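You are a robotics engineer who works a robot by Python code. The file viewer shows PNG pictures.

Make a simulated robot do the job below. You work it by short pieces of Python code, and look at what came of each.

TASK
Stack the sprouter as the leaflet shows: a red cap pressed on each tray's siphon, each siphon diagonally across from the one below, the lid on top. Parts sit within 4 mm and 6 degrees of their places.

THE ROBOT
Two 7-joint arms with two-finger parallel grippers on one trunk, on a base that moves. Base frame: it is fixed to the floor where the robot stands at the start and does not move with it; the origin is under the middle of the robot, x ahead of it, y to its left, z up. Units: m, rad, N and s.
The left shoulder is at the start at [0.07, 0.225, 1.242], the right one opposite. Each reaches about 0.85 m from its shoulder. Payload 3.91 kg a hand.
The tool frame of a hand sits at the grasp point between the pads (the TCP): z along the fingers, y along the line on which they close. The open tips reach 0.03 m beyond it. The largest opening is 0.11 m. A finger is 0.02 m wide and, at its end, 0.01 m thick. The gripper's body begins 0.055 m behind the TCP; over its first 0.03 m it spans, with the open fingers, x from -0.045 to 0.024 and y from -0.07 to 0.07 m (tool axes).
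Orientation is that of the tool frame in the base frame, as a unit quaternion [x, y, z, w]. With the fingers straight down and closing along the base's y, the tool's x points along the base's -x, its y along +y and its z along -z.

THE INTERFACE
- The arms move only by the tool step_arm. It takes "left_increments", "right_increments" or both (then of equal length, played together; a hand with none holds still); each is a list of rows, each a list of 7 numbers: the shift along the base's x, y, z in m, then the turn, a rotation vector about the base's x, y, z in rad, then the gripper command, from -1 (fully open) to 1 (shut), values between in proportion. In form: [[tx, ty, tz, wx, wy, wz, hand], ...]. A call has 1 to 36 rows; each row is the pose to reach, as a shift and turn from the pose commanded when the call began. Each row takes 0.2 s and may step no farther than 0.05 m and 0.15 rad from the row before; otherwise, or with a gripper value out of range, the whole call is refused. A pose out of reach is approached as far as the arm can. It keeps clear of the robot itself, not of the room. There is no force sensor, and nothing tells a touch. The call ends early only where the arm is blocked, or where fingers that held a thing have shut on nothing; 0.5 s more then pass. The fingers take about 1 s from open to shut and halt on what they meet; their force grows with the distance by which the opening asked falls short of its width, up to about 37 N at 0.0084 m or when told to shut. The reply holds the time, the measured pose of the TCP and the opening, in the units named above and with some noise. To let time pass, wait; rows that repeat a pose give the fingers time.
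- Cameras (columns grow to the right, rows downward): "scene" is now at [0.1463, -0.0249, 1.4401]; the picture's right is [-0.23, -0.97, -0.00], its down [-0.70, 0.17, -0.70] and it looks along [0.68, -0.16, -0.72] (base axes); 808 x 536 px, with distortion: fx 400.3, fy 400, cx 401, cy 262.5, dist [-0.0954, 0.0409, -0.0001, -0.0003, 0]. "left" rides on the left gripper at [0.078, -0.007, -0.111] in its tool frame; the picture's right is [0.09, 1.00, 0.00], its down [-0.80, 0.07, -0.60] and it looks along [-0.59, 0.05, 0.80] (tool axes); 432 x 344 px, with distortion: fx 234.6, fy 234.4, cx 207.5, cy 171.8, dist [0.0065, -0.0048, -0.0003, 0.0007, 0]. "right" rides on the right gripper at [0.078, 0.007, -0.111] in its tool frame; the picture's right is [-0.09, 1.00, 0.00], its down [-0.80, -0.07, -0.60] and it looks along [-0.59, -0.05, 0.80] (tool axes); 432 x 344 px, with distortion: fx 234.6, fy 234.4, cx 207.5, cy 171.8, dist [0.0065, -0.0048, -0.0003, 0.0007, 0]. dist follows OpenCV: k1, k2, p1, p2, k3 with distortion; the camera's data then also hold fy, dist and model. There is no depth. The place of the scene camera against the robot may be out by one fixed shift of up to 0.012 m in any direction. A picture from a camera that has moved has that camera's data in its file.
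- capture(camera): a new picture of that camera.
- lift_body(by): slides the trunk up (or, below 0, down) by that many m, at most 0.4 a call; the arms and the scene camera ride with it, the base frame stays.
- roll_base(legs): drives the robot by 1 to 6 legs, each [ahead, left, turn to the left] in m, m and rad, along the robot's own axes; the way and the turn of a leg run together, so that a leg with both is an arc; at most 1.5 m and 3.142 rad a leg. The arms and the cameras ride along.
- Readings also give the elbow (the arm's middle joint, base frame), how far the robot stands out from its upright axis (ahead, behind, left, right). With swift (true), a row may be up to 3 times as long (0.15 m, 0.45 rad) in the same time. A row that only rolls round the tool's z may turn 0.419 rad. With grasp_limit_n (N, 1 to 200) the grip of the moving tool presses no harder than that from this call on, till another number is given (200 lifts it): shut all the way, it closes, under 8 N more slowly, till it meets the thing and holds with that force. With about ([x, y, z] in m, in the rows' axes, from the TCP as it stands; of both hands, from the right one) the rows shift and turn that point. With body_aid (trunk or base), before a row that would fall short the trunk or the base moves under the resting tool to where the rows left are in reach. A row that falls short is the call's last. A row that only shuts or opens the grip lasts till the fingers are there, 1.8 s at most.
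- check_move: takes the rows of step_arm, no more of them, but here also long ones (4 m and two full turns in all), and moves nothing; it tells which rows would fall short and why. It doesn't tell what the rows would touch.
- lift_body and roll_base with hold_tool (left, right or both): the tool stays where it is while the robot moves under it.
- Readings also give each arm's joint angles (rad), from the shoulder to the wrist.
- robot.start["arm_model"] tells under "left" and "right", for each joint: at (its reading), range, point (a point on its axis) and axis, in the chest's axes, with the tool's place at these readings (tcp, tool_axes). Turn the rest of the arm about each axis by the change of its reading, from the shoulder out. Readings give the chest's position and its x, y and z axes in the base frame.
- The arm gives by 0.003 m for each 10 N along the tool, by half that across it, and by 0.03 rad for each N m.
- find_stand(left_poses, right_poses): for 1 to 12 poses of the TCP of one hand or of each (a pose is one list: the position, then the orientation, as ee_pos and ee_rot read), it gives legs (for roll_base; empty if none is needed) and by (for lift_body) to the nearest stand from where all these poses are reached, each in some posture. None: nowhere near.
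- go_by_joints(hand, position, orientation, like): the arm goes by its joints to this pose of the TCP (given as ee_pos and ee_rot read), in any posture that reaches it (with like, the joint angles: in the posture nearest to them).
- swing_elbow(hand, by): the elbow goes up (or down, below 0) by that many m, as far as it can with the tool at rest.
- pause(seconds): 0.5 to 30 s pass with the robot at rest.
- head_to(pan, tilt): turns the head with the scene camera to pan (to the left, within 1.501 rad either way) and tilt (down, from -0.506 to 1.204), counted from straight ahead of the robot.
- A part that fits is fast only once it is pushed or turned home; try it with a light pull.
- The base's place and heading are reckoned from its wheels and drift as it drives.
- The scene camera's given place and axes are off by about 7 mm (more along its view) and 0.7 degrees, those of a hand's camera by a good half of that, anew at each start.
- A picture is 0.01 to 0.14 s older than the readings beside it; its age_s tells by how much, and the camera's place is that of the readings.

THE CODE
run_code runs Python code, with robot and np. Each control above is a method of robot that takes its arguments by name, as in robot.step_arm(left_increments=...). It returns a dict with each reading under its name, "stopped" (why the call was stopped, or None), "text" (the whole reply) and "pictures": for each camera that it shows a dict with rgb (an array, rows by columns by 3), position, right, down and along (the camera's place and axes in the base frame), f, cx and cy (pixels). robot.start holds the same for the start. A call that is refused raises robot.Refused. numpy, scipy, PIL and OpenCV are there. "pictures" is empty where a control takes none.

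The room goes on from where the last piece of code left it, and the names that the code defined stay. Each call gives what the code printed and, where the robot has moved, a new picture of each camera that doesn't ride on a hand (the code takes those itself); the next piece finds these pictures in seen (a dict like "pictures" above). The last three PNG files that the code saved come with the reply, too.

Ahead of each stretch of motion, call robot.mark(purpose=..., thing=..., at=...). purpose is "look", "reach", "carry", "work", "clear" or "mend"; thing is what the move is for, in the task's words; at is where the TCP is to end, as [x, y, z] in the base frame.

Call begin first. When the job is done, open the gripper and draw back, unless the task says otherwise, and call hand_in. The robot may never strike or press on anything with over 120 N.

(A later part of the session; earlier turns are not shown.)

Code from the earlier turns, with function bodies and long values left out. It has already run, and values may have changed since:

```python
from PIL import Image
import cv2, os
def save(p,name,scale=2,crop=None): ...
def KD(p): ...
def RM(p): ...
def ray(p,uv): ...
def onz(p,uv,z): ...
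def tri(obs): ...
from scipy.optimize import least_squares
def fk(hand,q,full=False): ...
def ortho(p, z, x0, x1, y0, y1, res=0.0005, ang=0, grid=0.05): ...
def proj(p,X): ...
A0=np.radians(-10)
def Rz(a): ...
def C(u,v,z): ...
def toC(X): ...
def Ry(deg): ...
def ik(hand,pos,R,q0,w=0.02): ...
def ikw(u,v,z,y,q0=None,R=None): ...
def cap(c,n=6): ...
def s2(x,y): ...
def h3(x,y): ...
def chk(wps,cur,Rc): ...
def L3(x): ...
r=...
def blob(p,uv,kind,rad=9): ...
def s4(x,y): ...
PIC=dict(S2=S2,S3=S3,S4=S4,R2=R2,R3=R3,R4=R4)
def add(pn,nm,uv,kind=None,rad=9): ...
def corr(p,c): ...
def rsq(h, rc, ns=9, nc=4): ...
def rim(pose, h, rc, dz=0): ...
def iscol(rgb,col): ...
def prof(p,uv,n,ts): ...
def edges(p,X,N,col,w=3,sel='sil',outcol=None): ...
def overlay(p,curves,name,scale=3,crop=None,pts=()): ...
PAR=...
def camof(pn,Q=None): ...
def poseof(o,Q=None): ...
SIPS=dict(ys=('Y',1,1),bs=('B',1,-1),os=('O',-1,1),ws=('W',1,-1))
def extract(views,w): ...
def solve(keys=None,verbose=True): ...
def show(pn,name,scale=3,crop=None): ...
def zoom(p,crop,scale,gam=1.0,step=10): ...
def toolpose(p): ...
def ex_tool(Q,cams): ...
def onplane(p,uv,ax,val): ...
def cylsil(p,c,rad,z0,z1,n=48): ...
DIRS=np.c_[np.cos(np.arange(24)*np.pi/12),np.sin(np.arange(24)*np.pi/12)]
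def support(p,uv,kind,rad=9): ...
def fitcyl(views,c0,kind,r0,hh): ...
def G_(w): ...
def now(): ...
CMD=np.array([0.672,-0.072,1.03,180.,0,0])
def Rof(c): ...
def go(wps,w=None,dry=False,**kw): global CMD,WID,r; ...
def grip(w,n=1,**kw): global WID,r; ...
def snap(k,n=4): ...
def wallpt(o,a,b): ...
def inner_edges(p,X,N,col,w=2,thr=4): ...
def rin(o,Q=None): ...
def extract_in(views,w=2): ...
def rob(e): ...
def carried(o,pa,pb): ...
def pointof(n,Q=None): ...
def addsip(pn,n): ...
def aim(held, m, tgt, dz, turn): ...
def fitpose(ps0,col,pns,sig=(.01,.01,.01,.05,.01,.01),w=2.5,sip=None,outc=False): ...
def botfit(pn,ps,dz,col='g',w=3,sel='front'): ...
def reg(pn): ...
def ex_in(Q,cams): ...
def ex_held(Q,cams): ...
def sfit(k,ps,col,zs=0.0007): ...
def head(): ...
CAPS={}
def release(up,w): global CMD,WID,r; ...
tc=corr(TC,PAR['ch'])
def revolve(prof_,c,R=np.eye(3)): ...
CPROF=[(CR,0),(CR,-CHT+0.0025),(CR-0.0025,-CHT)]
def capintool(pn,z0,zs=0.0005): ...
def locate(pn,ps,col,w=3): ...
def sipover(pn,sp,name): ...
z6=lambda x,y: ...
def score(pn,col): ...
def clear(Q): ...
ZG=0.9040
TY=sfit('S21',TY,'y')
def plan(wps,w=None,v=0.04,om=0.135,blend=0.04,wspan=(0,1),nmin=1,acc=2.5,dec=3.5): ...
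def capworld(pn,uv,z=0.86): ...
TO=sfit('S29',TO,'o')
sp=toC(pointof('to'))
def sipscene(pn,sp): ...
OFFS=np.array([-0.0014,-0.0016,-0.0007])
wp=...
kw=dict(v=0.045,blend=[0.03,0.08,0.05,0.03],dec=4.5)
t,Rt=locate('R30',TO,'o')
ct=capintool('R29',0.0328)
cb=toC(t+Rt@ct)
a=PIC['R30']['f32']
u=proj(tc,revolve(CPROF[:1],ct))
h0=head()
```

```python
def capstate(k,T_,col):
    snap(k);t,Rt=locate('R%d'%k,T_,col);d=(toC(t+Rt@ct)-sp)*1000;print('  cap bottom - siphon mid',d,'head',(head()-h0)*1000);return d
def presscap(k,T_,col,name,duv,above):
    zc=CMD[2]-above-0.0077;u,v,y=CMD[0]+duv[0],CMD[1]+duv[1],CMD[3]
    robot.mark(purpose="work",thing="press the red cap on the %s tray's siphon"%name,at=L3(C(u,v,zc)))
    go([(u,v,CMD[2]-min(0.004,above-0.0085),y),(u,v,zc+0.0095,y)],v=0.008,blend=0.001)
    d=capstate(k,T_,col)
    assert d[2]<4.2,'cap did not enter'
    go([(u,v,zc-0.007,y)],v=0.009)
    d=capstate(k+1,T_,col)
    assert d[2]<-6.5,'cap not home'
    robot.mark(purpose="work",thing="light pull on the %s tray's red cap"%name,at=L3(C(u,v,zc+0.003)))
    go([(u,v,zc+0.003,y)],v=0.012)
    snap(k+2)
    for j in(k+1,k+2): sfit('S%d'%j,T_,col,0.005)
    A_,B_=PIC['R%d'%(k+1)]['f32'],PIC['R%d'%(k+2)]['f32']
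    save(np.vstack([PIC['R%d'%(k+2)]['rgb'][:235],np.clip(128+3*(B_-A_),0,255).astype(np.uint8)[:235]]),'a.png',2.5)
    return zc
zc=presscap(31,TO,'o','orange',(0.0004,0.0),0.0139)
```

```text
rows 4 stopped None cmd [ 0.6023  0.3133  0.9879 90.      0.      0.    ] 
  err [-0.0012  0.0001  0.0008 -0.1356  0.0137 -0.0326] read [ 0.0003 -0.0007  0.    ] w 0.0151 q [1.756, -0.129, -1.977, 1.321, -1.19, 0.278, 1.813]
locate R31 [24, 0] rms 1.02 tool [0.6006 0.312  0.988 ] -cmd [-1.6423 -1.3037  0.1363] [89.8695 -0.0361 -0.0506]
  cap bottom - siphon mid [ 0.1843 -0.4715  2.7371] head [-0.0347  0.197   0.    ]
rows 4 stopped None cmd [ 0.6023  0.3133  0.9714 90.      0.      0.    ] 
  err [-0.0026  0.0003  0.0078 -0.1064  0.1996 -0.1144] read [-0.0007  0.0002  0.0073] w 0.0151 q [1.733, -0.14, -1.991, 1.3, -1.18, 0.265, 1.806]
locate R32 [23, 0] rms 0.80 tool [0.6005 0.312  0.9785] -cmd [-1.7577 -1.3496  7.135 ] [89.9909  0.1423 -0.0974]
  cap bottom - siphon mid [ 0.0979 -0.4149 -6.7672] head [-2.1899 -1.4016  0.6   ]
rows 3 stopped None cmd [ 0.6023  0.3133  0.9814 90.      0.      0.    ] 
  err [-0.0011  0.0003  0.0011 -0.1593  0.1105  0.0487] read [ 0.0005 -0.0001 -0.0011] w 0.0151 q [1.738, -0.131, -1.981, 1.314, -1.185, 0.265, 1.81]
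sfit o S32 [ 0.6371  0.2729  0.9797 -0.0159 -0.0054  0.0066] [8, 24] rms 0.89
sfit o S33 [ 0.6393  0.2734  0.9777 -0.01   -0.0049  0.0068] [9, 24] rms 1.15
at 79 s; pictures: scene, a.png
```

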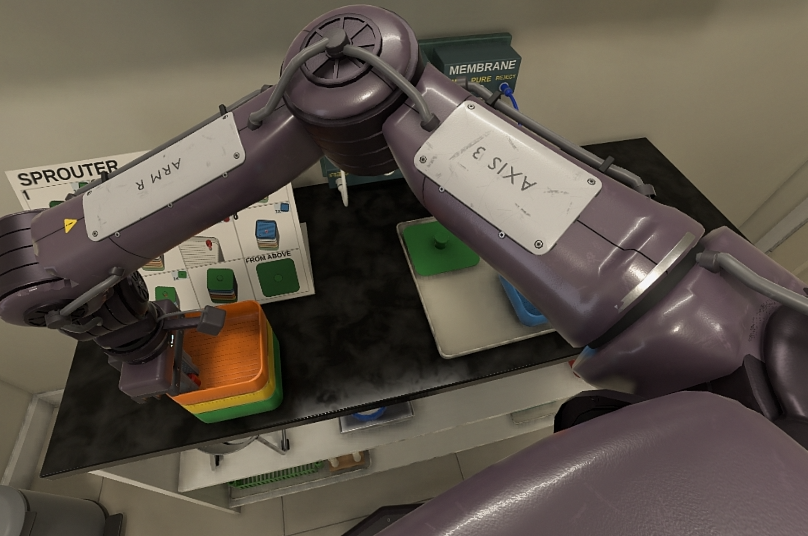

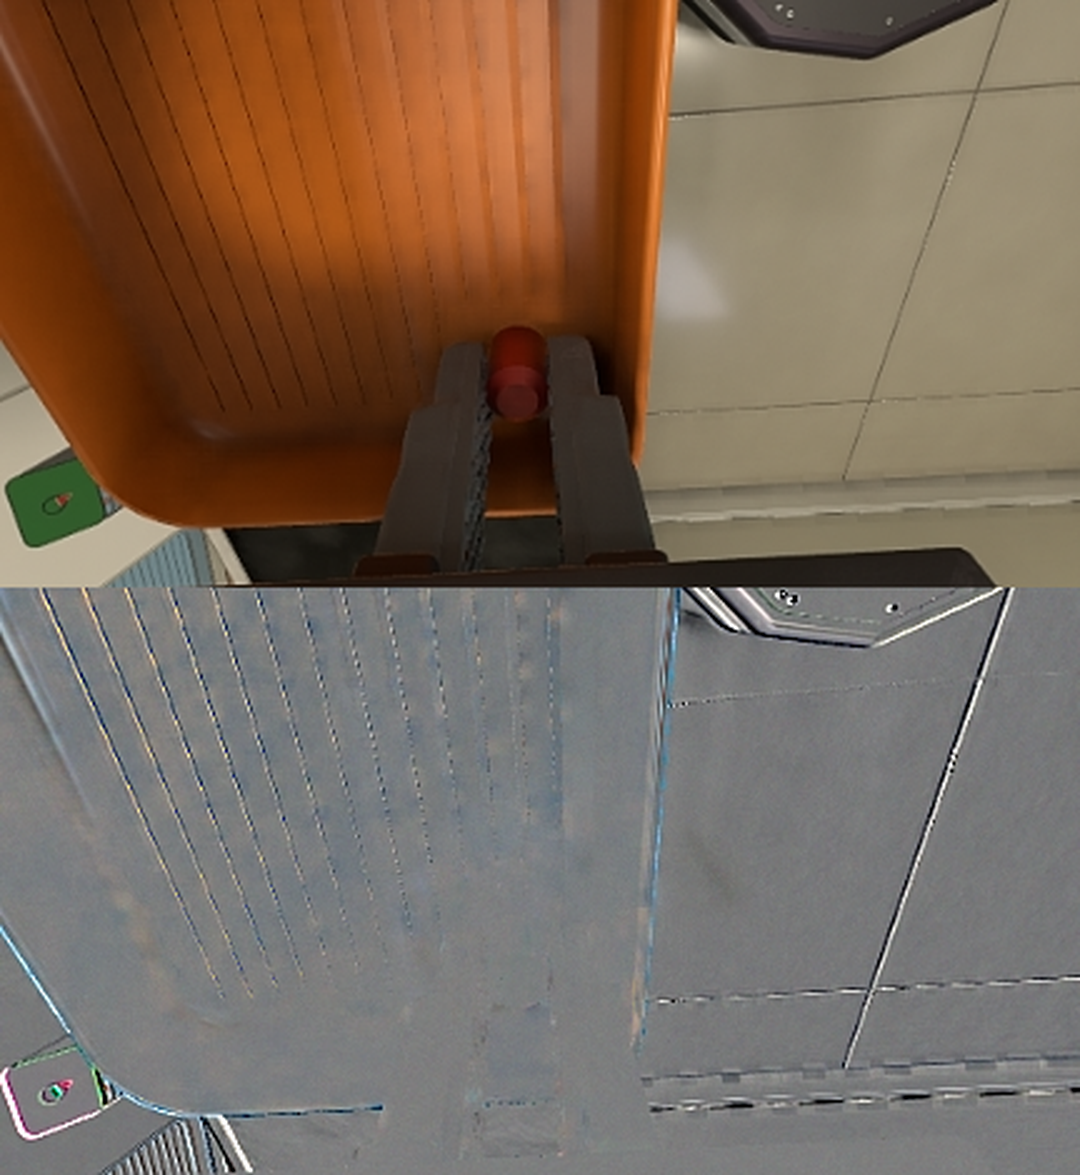

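```python
for k in(32,33):
    t,Rt=locate('R%d'%k,TO,'o');print((toC(t+Rt@ct)-sp)*1000)
def edgediff(pa,pb,ps,col,inner=False):
    p=camof(pa);q=dict(p);q['f32']=PIC[pb]['f32']
    if pa[0]=='S': q=camof(pb)
    out=[]
    for c_ in(p,q):
        X,N=rim(ps,*(PAR['shape']-(0.0031 if inner else 0)));E=(inner_edges if inner else edges)(c_,X,N,col,3)
        out.append({int(e[0]):float((e[1:3]-proj(c_,X[int(e[0])])[0])@e[3:5]) for e in E})
    print(pa,pb,' '.join('%d:%.1f'%(i,out[1][i]-out[0][i]) for i in out[0] if i in out[1]))
edgediff('R32','R33',TO,'o');edgediff('R19','R20',TY,'y')
edgediff('S32','S33',TO,'o');edgediff('S32','S33',TO,'o',True);edgediff('S31','S33',TO,'o',True);edgediff('S19','S20',TY,'y',True)
# expected change if the hand rose 2.5 mm alone
p=camof('R32');q=dict(p);q['position']=p['position']+[0,0,0.0025];X,N=rim(TO,*PAR['shape']);E=edges(p,X,N,'o',2);i=E[:,0].astype(int)
print(' '.join('%d:%.1f'%(a,b) for a,b in zip(i,np.sum((proj(q,X[i])-proj(p,X[i]))*E[:,3:5],1))))
Image.fromarray(np.vstack([zoom(PIC[k],(110,360,290,428),7,.7) for k in('S31','S32','S33')])).save('b.png')
```

```text
locate R32 [23, 0] rms 0.80 tool [0.6005 0.312  0.9785] -cmd [-1.7577 -1.3496 -2.865 ] [89.9909  0.1423 -0.0974]
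[ 0.0979 -0.4149 -6.7672]
locate R33 [13, 0] rms 0.94 tool [0.6008 0.312  0.9807] -cmd [-1.4279 -1.3471 -0.7358] [90.0224  0.0332  0.1558]
[ 0.2832 -0.4748 -4.6367]
R32 R33 6:-0.6 7:-0.6 8:-0.2 9:-1.0 10:-0.5 11:-0.4 12:-1.1 13:-4.1 14:-0.2 15:-0.3 16:-0.6 17:-0.7 20:-0.1 21:0.0 25:-0.2 26:-0.1 27:0.0 28:-0.6 29:-0.2 30:-0.5 31:-0.3 32:-0.1 33:-0.5
R19 R20 12:-0.1 13:-0.1 42:0.0 43:-0.6 44:-0.6 45:-0.5 46:-0.4 47:-0.5 48:-0.4 49:-0.3 50:-0.3
S32 S33 0:0.6 1:0.5 2:0.2 3:2.3 7:1.9 8:1.7 9:2.3 49:0.6 50:-0.7 51:0.9
S32 S33 25:-1.3 26:-1.0 27:-1.0 28:-1.0 29:-0.7 30:-0.9 31:-1.1 32:-0.8 33:-0.9 34:-0.9 35:-0.9 36:-0.7 37:-0.5 38:-0.1 39:0.1 40:0.1 41:-0.1 42:-0.1 43:0.3 44:0.3 45:-0.3 46:-0.3 47:0.1 48:0.3
S31 S33 25:0.9 26:-0.5 27:-0.7 28:-0.6 29:-0.3 30:-0.4 31:-0.8 32:-0.5 33:-0.5 34:-0.5 35:-0.6 36:-0.6 37:-0.4 38:-0.4 39:-0.1 40:-0.2 41:-0.3 42:-0.2 43:0.0 44:0.1 45:-0.3 46:0.1 47:-0.1 48:0.1
S19 S20 0:-0.6 1:-0.5 2:-0.5 3:-0.5 4:-0.4 5:-0.4 6:-0.4 7:-0.4 8:-0.4 9:0.2 37:0.4 38:0.1 39:0.1 40:0.1 41:0.1 42:-0.1 43:0.2 44:-0.0 45:-0.5 46:0.0 47:0.0 48:-0.1 49:-0.2 50:-0.4 51:-0.5
6:-3.9 7:-3.7 8:-3.6 9:-3.5 10:-3.4 11:-3.2 12:-2.9 13:-2.7 14:-2.7 15:-2.7 16:-2.7 17:-2.7 20:-2.7 21:-2.7 25:-1.5 26:-0.9 27:-1.0 28:-1.0 29:-1.1 30:-1.1 31:-1.2 32:-1.3 33:-1.4
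at 79 s; pictures: b.png
```

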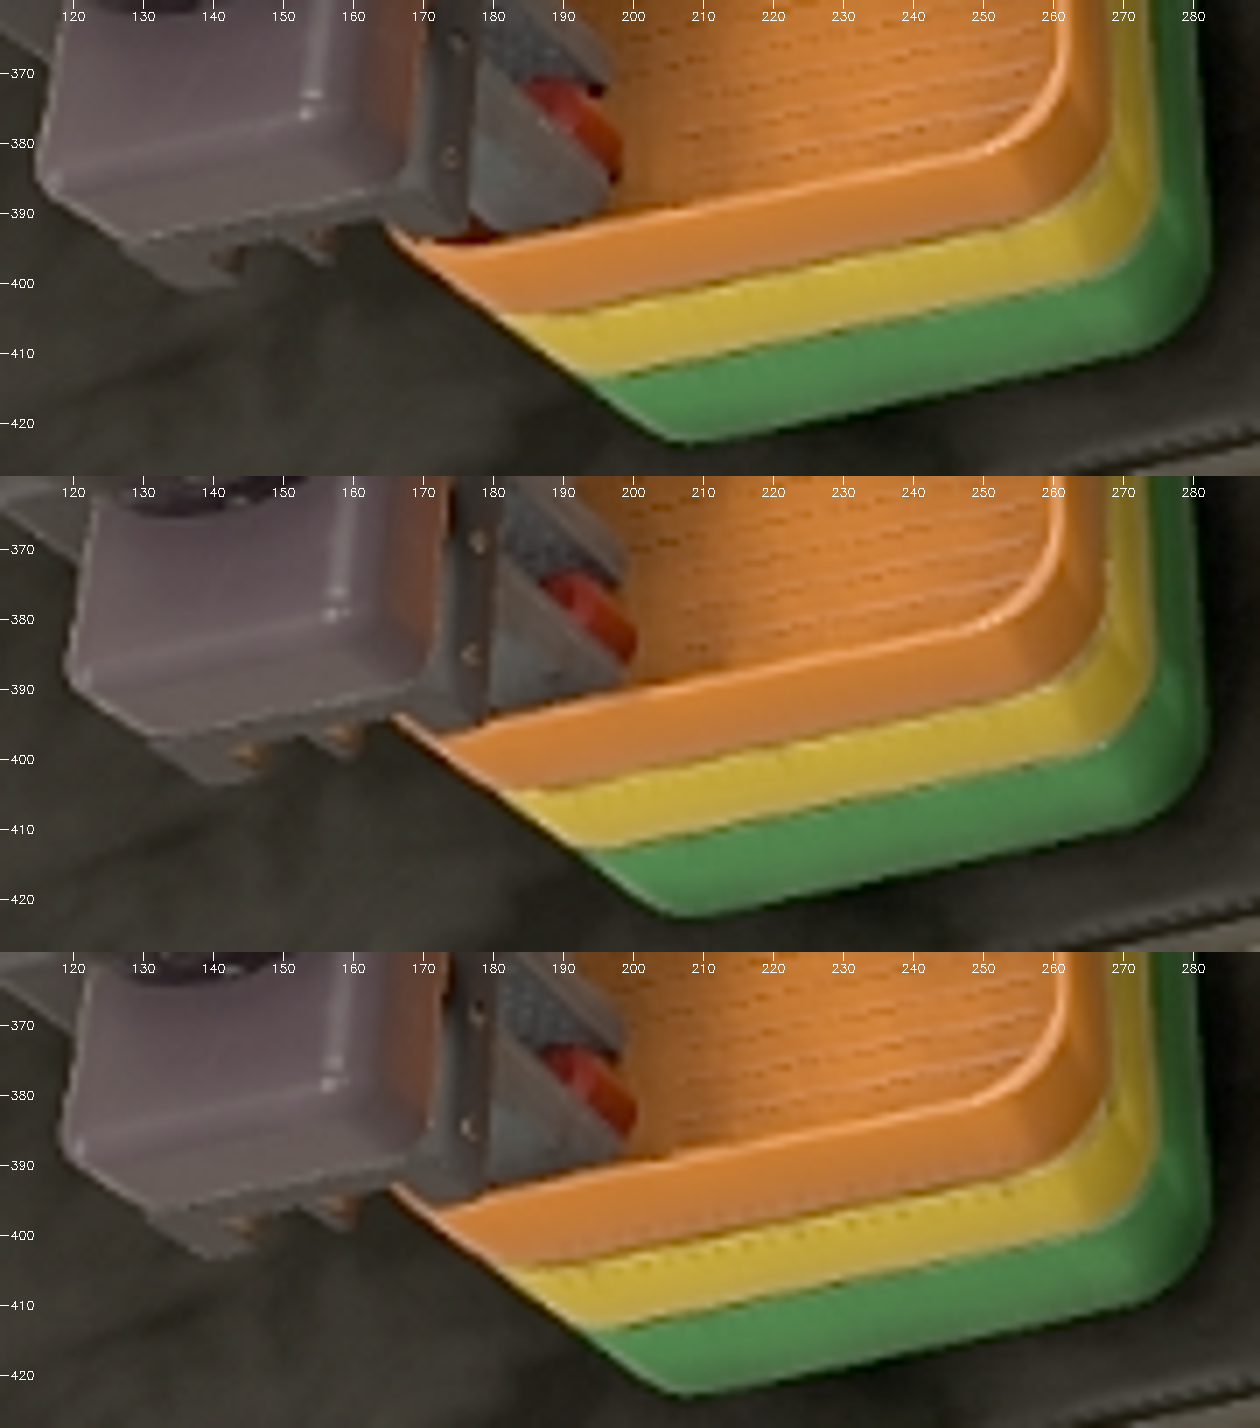

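```python
def handrise(pa,pb):
    p=camof(pa);A_,B_=[cv2.cvtColor(PIC[k]['rgb'],cv2.COLOR_RGB2GRAY) for k in(pa,pb)]
    H_,W_=A_.shape;yy,xx=np.mgrid[:H_,:W_]
    mask=np.zeros((H_,W_),np.uint8);mask[:218]=255;mask[125:,135:275]=0
    ps=TOP.copy();hull=cv2.convexHull(np.vstack([proj(p,rim(ps,0.067,0.02,dz)[0]) for dz in(0,0.858-ps[2])]).astype(np.float32))
    cv2.fillPoly(mask,[hull.astype(np.int32)],0);mask=cv2.erode(mask,np.ones((15,15),np.uint8))
    f0=cv2.goodFeaturesToTrack(A_,80,0.01,5,mask=mask);f1,st,er=cv2.calcOpticalFlowPyrLK(A_,B_,f0,None,winSize=(11,11),maxLevel=1)
    f0,f1=f0[st==1],f1[st==1];d=toC(ray(p,f0));o=toC(p['position'])
    n=np.array([0.253,0,-0.158]);sl=(np.array([0.777,0,0.86])-o)@n/(d@n);Xl=o+d*sl[:,None]
    Xc=o+d*((0.858-o[2])/d[:,2])[:,None];Xf=o+d*((0-o[2])/d[:,2])[:,None]
    leaf=(sl>0)&(Xl[:,2]>0.86);X=np.where(leaf[:,None],Xl,np.where(((Xc[:,0]>0.53)&(Xc[:,1]<0.57))[:,None],Xc,Xf))@Rz(A0).T
    def f(x):
        q=corr(p,np.r_[0,0,0,x[3:]]);q['position']=p['position']+C(*x[:3]);return np.r_[rob(((proj(q,X)-f1)/0.2).ravel()),x/np.array([.001,.001,.005,.005,.005,.005])]
    s=least_squares(f,np.zeros(6),x_scale=1e-3);print('camera moved',s.x[:3]*1000,'+-',np.sqrt(np.diag(np.linalg.inv(s.jac.T@s.jac)))[:3]*1000,leaf.sum(),len(X))
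TOP=TO;handrise('R32','R33');TOP=TY;handrise('R19','R20')
```

```text
camera moved [ 0.7846 -0.1573  3.0662] +- [0.1462 0.1378 0.1196] 6 39
camera moved [-0.486  -0.5784  2.1123] +- [0.0719 0.0997 0.0549] 48 80
at 79 s; pictures: none, as the robot has not moved
```

```python
robot.mark(purpose="clear",thing="the orange tray's red cap",at=L3(C(CMD[0],CMD[1],zc)))
go([(CMD[0]-0.0003,CMD[1],zc-0.0003,90)],v=0.012)
grip(0.022)
g,ya=wallpt('W',-1,0);g=g-np.array([-0.0008,-0.0015,0]);print(g,ya)
wp=[(CMD[0],CMD[1],1.05,90),(g[0],g[1],0.99,90+ya),(g[0],g[1],0.942,90+ya)]
kw=dict(v=0.045,blend=[0.03,0.03])
Q=go(wp,w=0.026,dry=True,**kw);c=clear(Q);print(Q[:4,:3]-CMD[:3])
robot.mark(purpose="reach",thing="the white tray",at=L3(C(g[0],g[1],ZG)))
go(wp,w=0.026,wspan=(0.3,0.35),**kw)
snap(34);save(PIC['R34'],'a.png',3);save(PIC['S34'],'b.png',7,(150,270,300,430))
TO=sfit('S34',TO,'o');print((TO[:3]-TY[:3])*1000)
sfit('S34',poseof('W'),'w')
t,Rt=locate('R34',poseof('W'),'w');print((toC(t)-wallpt('W',-1,0)[0])*1000)
```

```text
rows 1 stopped None cmd [ 0.602   0.3133  0.9781 90.      0.      0.    ] 
  err [-0.0028 -0.0005  0.0001 -0.1276  0.0247 -0.0449] read [-0.0003  0.0006  0.0005] w 0.0151 q [1.733, -0.133, -1.984, 1.314, -1.185, 0.26, 1.81]
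grip None 0.0218 err [-0.0015 -0.0004 -0.0006 -0.1357 -0.0934 -0.0712]
[ 0.7644 -0.4339  0.902 ] 0.8357646409227093
22 every row is in reach
{'cam': np.float64(0.187), 'body': np.float64(0.075), 'axis': np.float64(0.166)}
[[ 0.      0.      0.0174]
 [ 0.0002 -0.0011  0.0521]
 [ 0.0076 -0.0351  0.0691]
 [ 0.0168 -0.0775  0.0657]]
rows 22 stopped None cmd [ 0.7644 -0.4339  0.942  90.8358  0.      0.    ] 
  err [-0.0008  0.0004 -0.0013  0.0643 -0.0103  0.3029] read [ 0.0007 -0.0007 -0.0008] w 0.0258 q [1.756, 1.424, -2.187, 1.045, -1.204, 0.236, -0.016]
sfit o S34 [ 0.6373  0.2723  0.979  -0.0165 -0.0026  0.0077] [27, 25] rms 0.81
[-0.7616 -0.5888 38.2365]
sfit w S34 [ 0.8289 -0.4339  0.9022  0.0154  0.     -0.0018] [13, 22] rms 0.75
locate R34 [12, 21] rms 0.62 tool [ 0.7629 -0.4365  0.9409] -cmd [-1.4948 -2.5567 -1.0613] [91.0537 -0.0426  0.2119]
[-0.6948 -1.0567 38.9026]
at 86 s; pictures: scene, a.png, b.png
```

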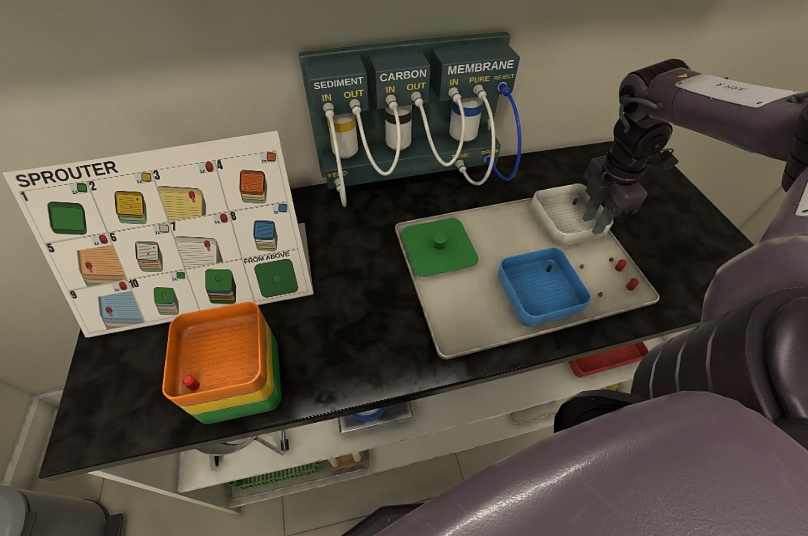

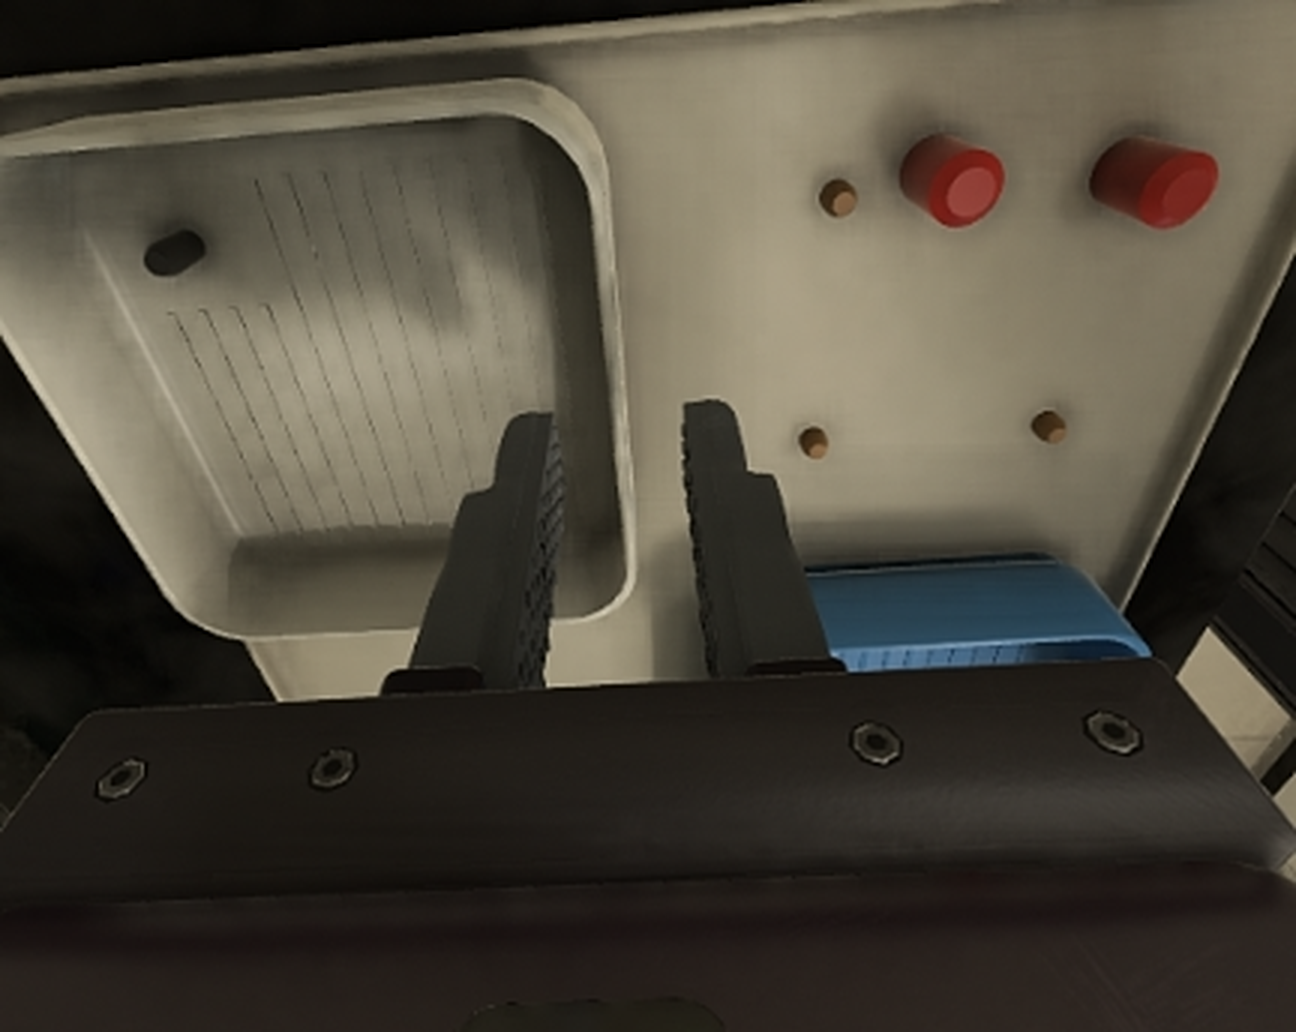

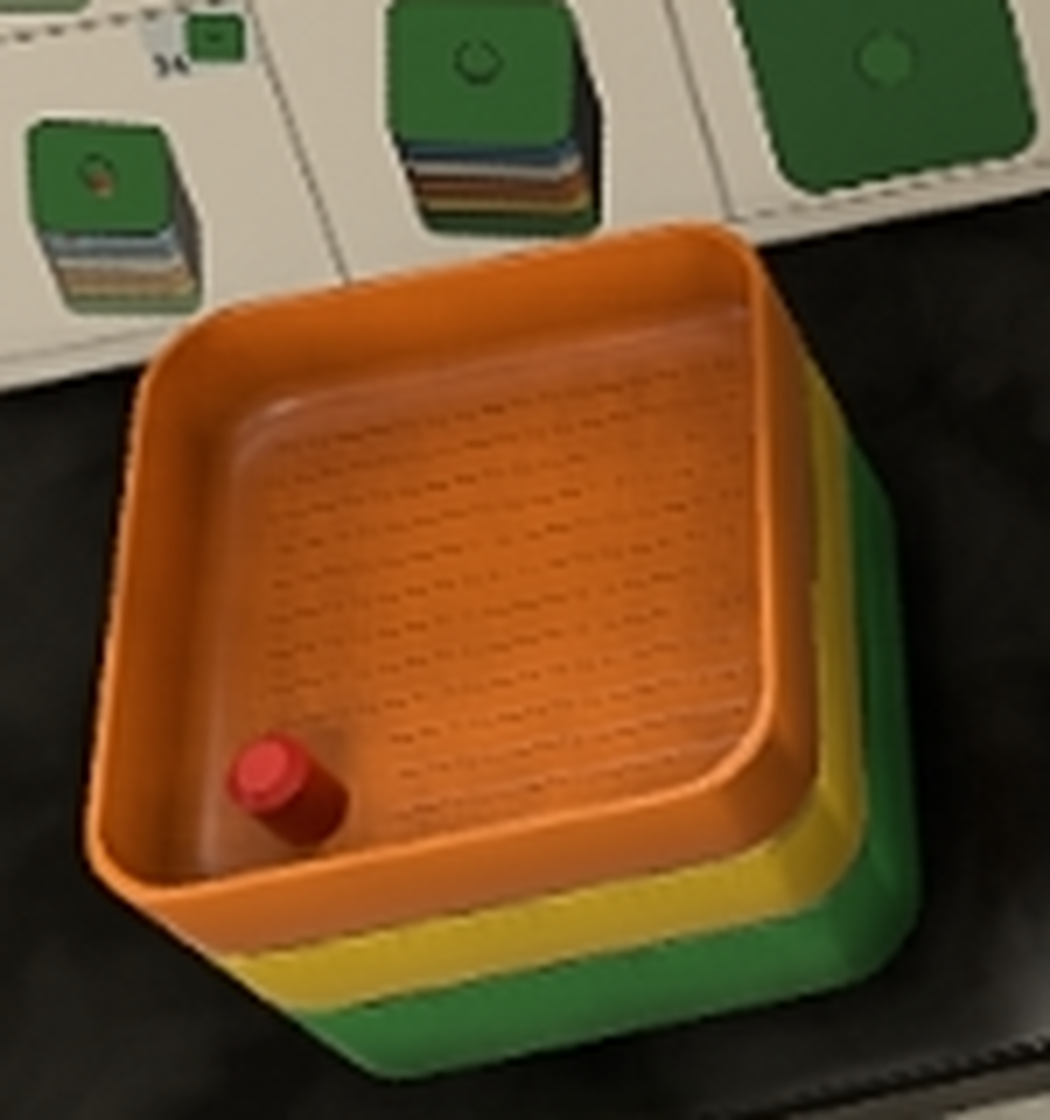

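```python
CAPS['c2']=capworld('R34',h3(953,181));CAPS['c3']=capworld('R34',h3(1155,183))
go([(CMD[0]+0.0005,CMD[1]+0.001,0.9045,CMD[3]-0.1)],v=0.025)
snap(35);save(PIC['R35'],'c.png',2)
w35=sfit('S35',poseof('W'),'w');assert np.linalg.norm(w35[:2]-PAR['W'][:2])<0.002
grip(0.0);assert 0.001<r['right_gripper_width']<0.004
snap(36)
TOs=[sfit(k,TO,'o') for k in('S35','S36')]
for k in('S34','S35','S36'): botfit(k,PAR['G'],-0.0437)
TO=TOs[1]
PAR['W36']=fitpose(poseof('W'),'w',['R36'],sig=(.003,.003,.0005,.01,.003,.003))
u0,v0,z0,y0=CMD[:4]
T=aim(PAR['W36'],now(),TO,0.047,0);print(T);T[:3]-=[-0.0016,-0.001,-0.0003]
wp=[(u0-0.005,v0,z0+0.06,y0),(0.70,-0.33,0.97,y0),(0.68,-0.13,0.98,90),(T[0]+0.012,0.08,1.047,T[3]),(T[0],T[1],1.045,T[3]),T]
kw=dict(v=0.042,blend=[0.02,0.04,0.08,0.05,0.02],acc=4,dec=5)
Q=go(wp,dry=True,**kw);print(Q[:,:3])
```

```text
cap [ 0.6841 -0.4756] 0.55
cap [ 0.6374 -0.4723] 0.42
rows 4 stopped None cmd [ 0.7649 -0.4329  0.9045 90.7358  0.      0.    ] 
  err [-0.0019 -0.0009  0.0002  0.1716 -0.047   0.3252] read [-0.0003  0.0004  0.0002] w 0.0258 q [1.62, 1.37, -2.203, 1.012, -1.066, 0.305, 0.045]
sfit w S35 [ 0.8295 -0.4339  0.902   0.0119 -0.0012  0.0018] [12, 19] rms 0.56
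grip None 0.0021 err [-0.0016 -0.0003 -0.001   0.2052 -0.1195  0.0139]
sfit o S35 [ 0.6373  0.2723  0.9791 -0.0159 -0.0026  0.0097] [27, 25] rms 0.81
sfit o S36 [ 0.6373  0.2722  0.9791 -0.016  -0.0022  0.0089] [27, 25] rms 0.79
S34 -0.0437 25:-0.0 26:-0.3 27:-0.0 28:-0.3 29:0.2 30:-0.2 31:-0.2 32:-0.2 33:-0.2 34:-0.2 35:-0.3 36:-0.0 37:0.0 38:-0.2 39:0.0 40:0.0 41:0.0 42:0.0 43:-0.2 44:0.0 45:0.0 46:-0.3 47:0.0
S35 -0.0437 25:-0.2 26:-0.5 27:-0.2 28:-0.3 29:-0.0 30:-0.3 31:-0.2 32:-0.5 33:-0.2 34:-0.3 35:-0.3 36:-0.2 37:0.0 38:-0.2 39:-0.2 40:-0.2 41:-0.2 42:0.0 43:-0.3 44:0.0 45:0.0 46:-0.3 47:0.0
S36 -0.0437 25:-0.2 26:-0.5 27:-0.2 28:-0.3 29:-0.0 30:-0.5 31:-0.2 32:-0.5 33:-0.3 34:-0.3 35:-0.3 36:-0.2 37:-0.2 38:0.0 39:0.0 40:0.0 41:-0.2 42:0.0 43:-0.2 44:0.0 45:0.2 46:-0.2 47:0.0
fit w ['R36'] [ 0.8288 -0.4322  0.902   0.0131 -0.0012  0.0005] +- [0.0001 0.0001 0.0003 0.0022 0.0028 0.0026] [4, 9] rms 0.56
[ 0.5719  0.2731  1.0277 89.2738]
23 every row is in reach
[[ 0.7641 -0.4329  0.9149]
 [ 0.7623 -0.4329  0.9358]
 [ 0.7552 -0.4245  0.9631]
 [ 0.7342 -0.3888  0.9669]
 [ 0.7136 -0.3524  0.9688]
 [ 0.6998 -0.3131  0.9708]
 [ 0.6942 -0.2717  0.9729]
 [ 0.69   -0.2302  0.975 ]
 [ 0.6854 -0.1887  0.9774]
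 [ 0.6779 -0.1478  0.9821]
 [ 0.667  -0.1081  0.9894]
 [ 0.6529 -0.07    0.9992]
 [ 0.6365 -0.0333  1.0108]
 [ 0.62    0.0033  1.0225]
 [ 0.6036  0.0399  1.0342]
 [ 0.5904  0.0786  1.0429]
 [ 0.5833  0.1196  1.0464]
 [ 0.5805  0.1613  1.0462]
 [ 0.5779  0.2031  1.0457]
 [ 0.5758  0.2365  1.0454]
 [ 0.5743  0.2615  1.0448]
 [ 0.5735  0.2741  1.0363]
 [ 0.5735  0.2741  1.028 ]]
at 88 s; pictures: scene, c.png
```

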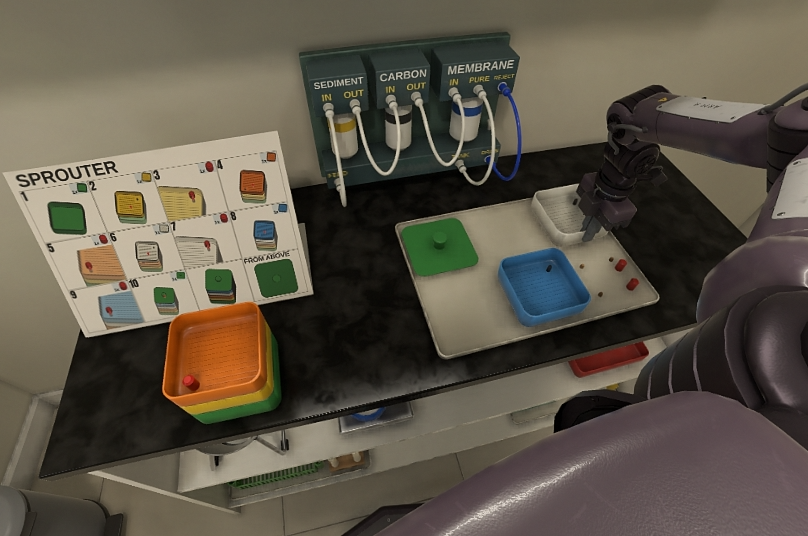

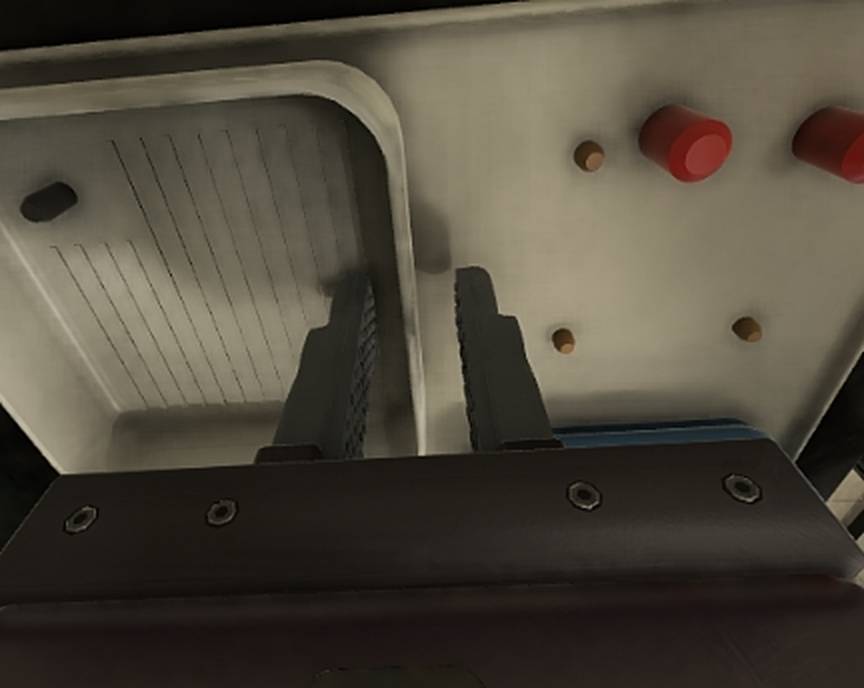

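```python
robot.mark(purpose="carry",thing="the white tray",at=L3(C(T[0],T[1],T[2]-0.009)))
go(wp,**kw)
snap(37);save(PIC['R37'],'a.png',3)
hp=carried('W36','R36','R37');print(hp,(hp[:3]-TO[:3])*1000)
h=sfit('S37',hp,'w');print((h[:3]-TO[:3])*1000,np.degrees(h[3]-TO[3]))
h2=fitpose(hp,'w',['R37'],sig=(.003,.003,.0005,.01,.003,.003));h0=head()
overlay(camof('S37'),[rim(h,*PAR['shape'])[0],rim(TO,*PAR['shape'])[0]],'b.png',7,(130,270,300,430))
botfit('S37',PAR['G'],-0.0437)
```

```text
rows 23 stopped None cmd [ 0.5735  0.2741  1.028  89.2738  0.      0.    ] 
  err [-0.0007  0.0008 -0.0001 -0.021  -0.1553  0.1692] read [0.0011 0.0017 0.001 ] w 0.0021 q [1.88, -0.003, -1.934, 1.606, -1.197, 0.295, 1.965]
[ 0.6382  0.274   1.0262 -0.0164 -0.0018  0.0032] [ 0.8967  1.7953 47.0318]
sfit w S37 [ 0.638   0.2731  1.026  -0.0079 -0.0019  0.0081] [4, 18] rms 0.62
[ 0.6783  0.8381 46.859 ] 0.4626764381080439
fit w ['R37'] [ 0.6381  0.2741  1.0263 -0.0116 -0.0022  0.0035] +- [0.0001 0.0001 0.0003 0.0022 0.0029 0.0027] [1, 13] rms 0.85
S37 -0.0437 25:-0.5 26:-0.3 27:-0.2 28:-0.2 29:-0.2 30:-0.3 31:-0.3 32:-0.3 33:-0.2 34:-0.3 35:-0.3 36:-0.3 37:-0.2 38:-0.3 39:0.0 40:-0.3 41:0.2 42:-0.3 43:0.2 44:-0.2 45:-0.2 46:0.2 47:-0.3
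at 94 s; pictures: scene, a.png, b.png
```

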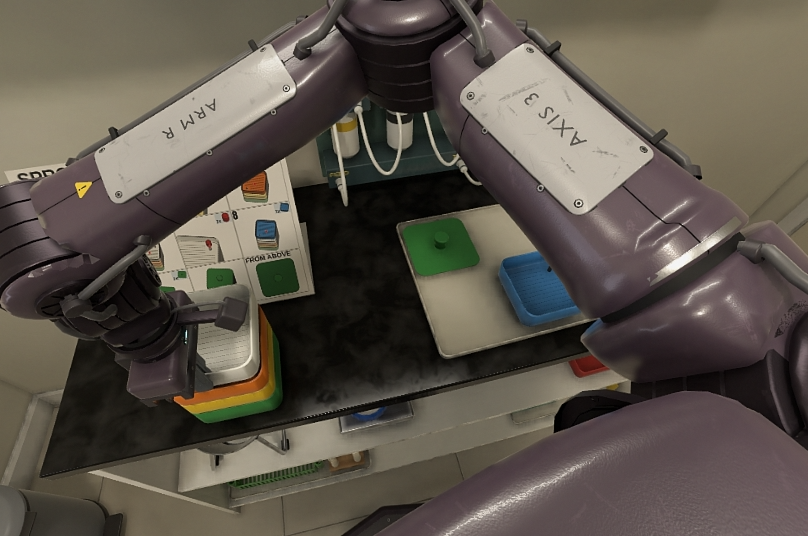

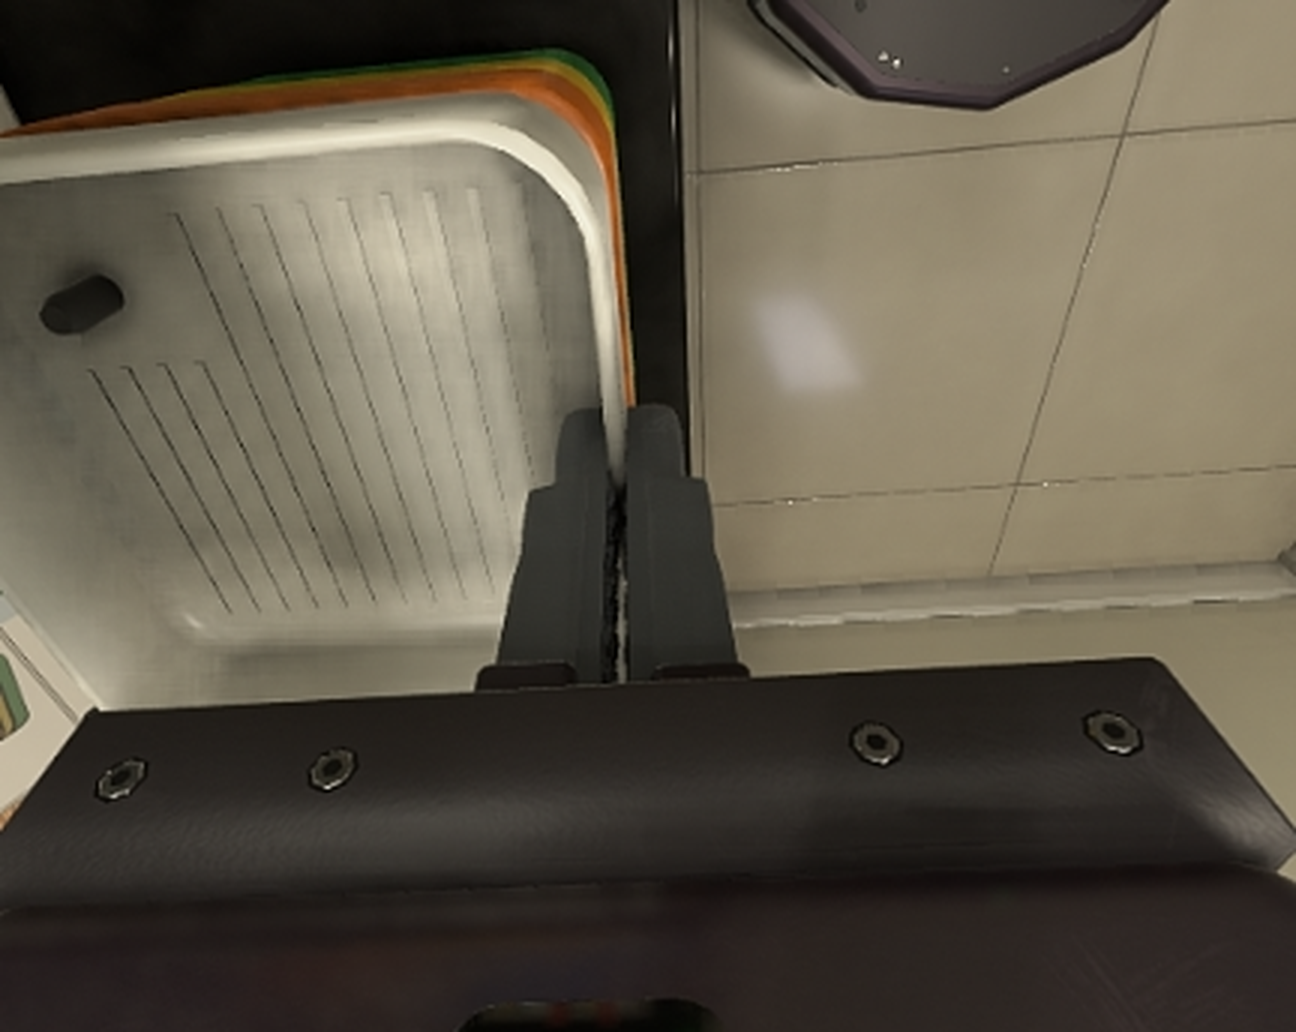

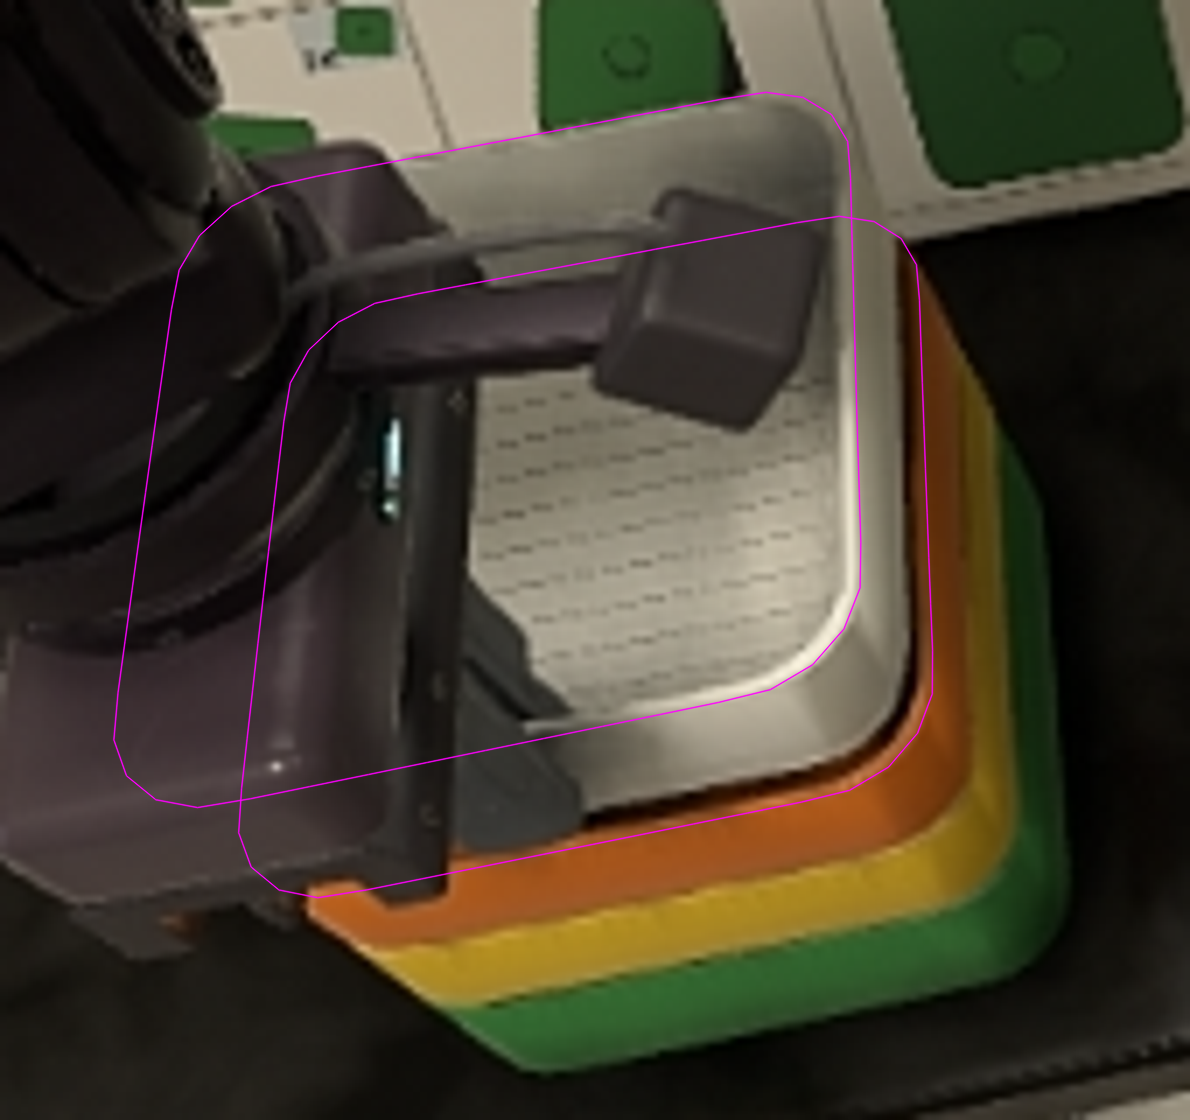

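```python
def seat(k,o,pa,col,TL,corr_,above):
    c=CMD[:4]+corr_
    go([c+[0,0,-0.001,0],c+[0,0,-(above-0.040),0]],v=0.005,blend=0.0005)
    snap(k);hp=carried(o,pa,'R%d'%k);h=sfit('S%d'%k,hp,col);d=(h[:3]-TL[:3])*1000;print(d,(hp[2]-TL[2])*1000,np.degrees(h[3]-TL[3]),'head',(head()-h0)*1000)
    assert d[2]<41.6,'foot on the rim?'
    go([CMD[:4]+[0,0,-0.0055,0]],v=0.008)
    snap(k+1);h=sfit('S%d'%(k+1),carried(o,pa,'R%d'%(k+1)),col);d=(h[:3]-TL[:3])*1000;print(d,np.degrees(h[3]-TL[3]),'head',(head()-h0)*1000)
    save(PIC['S%d'%(k+1)],'b.png',6,(110,250,300,430));save(PIC['R%d'%(k+1)],'a.png',2.5)
    return h
h=seat(38,'W36','R36','w',TO,[-0.0007,-0.0007,0,-0.25],0.047)
```

```text
rows 4 stopped None cmd [ 0.5728  0.2734  1.021  89.0238  0.      0.    ] 
  err [-0.0002 -0.0007  0.      0.274  -0.1614  0.1243] read [ 0.0011  0.0008 -0.0005] w 0.0021 q [1.868, -0.003, -1.941, 1.611, -1.189, 0.279, 1.969]
sfit w S38 [ 0.6372  0.2717  1.0191 -0.0109 -0.0033  0.0073] [4, 16] rms 0.48
[-0.1374 -0.5154 40.0162] 40.18095507389852 0.2955114283750634 head [-0.0347  0.197   0.    ]
rows 3 stopped None cmd [ 0.5728  0.2734  1.0155 89.0238  0.      0.    ] 
  err [-0.0006  0.0013  0.0037  0.2127 -0.0701 -0.1384] read [0.0013 0.0003 0.0036] w 0.0021 q [1.862, -0.007, -1.944, 1.606, -1.187, 0.274, 1.967]
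sfit w S39 [ 0.6372  0.2721  1.0175 -0.014  -0.0011  0.0045] [4, 16] rms 0.46
[-0.1038 -0.1347 38.3954] 0.11481912507621389 head [-0.5735 -0.2027  0.2   ]
at 96 s; pictures: scene, b.png, a.png
```

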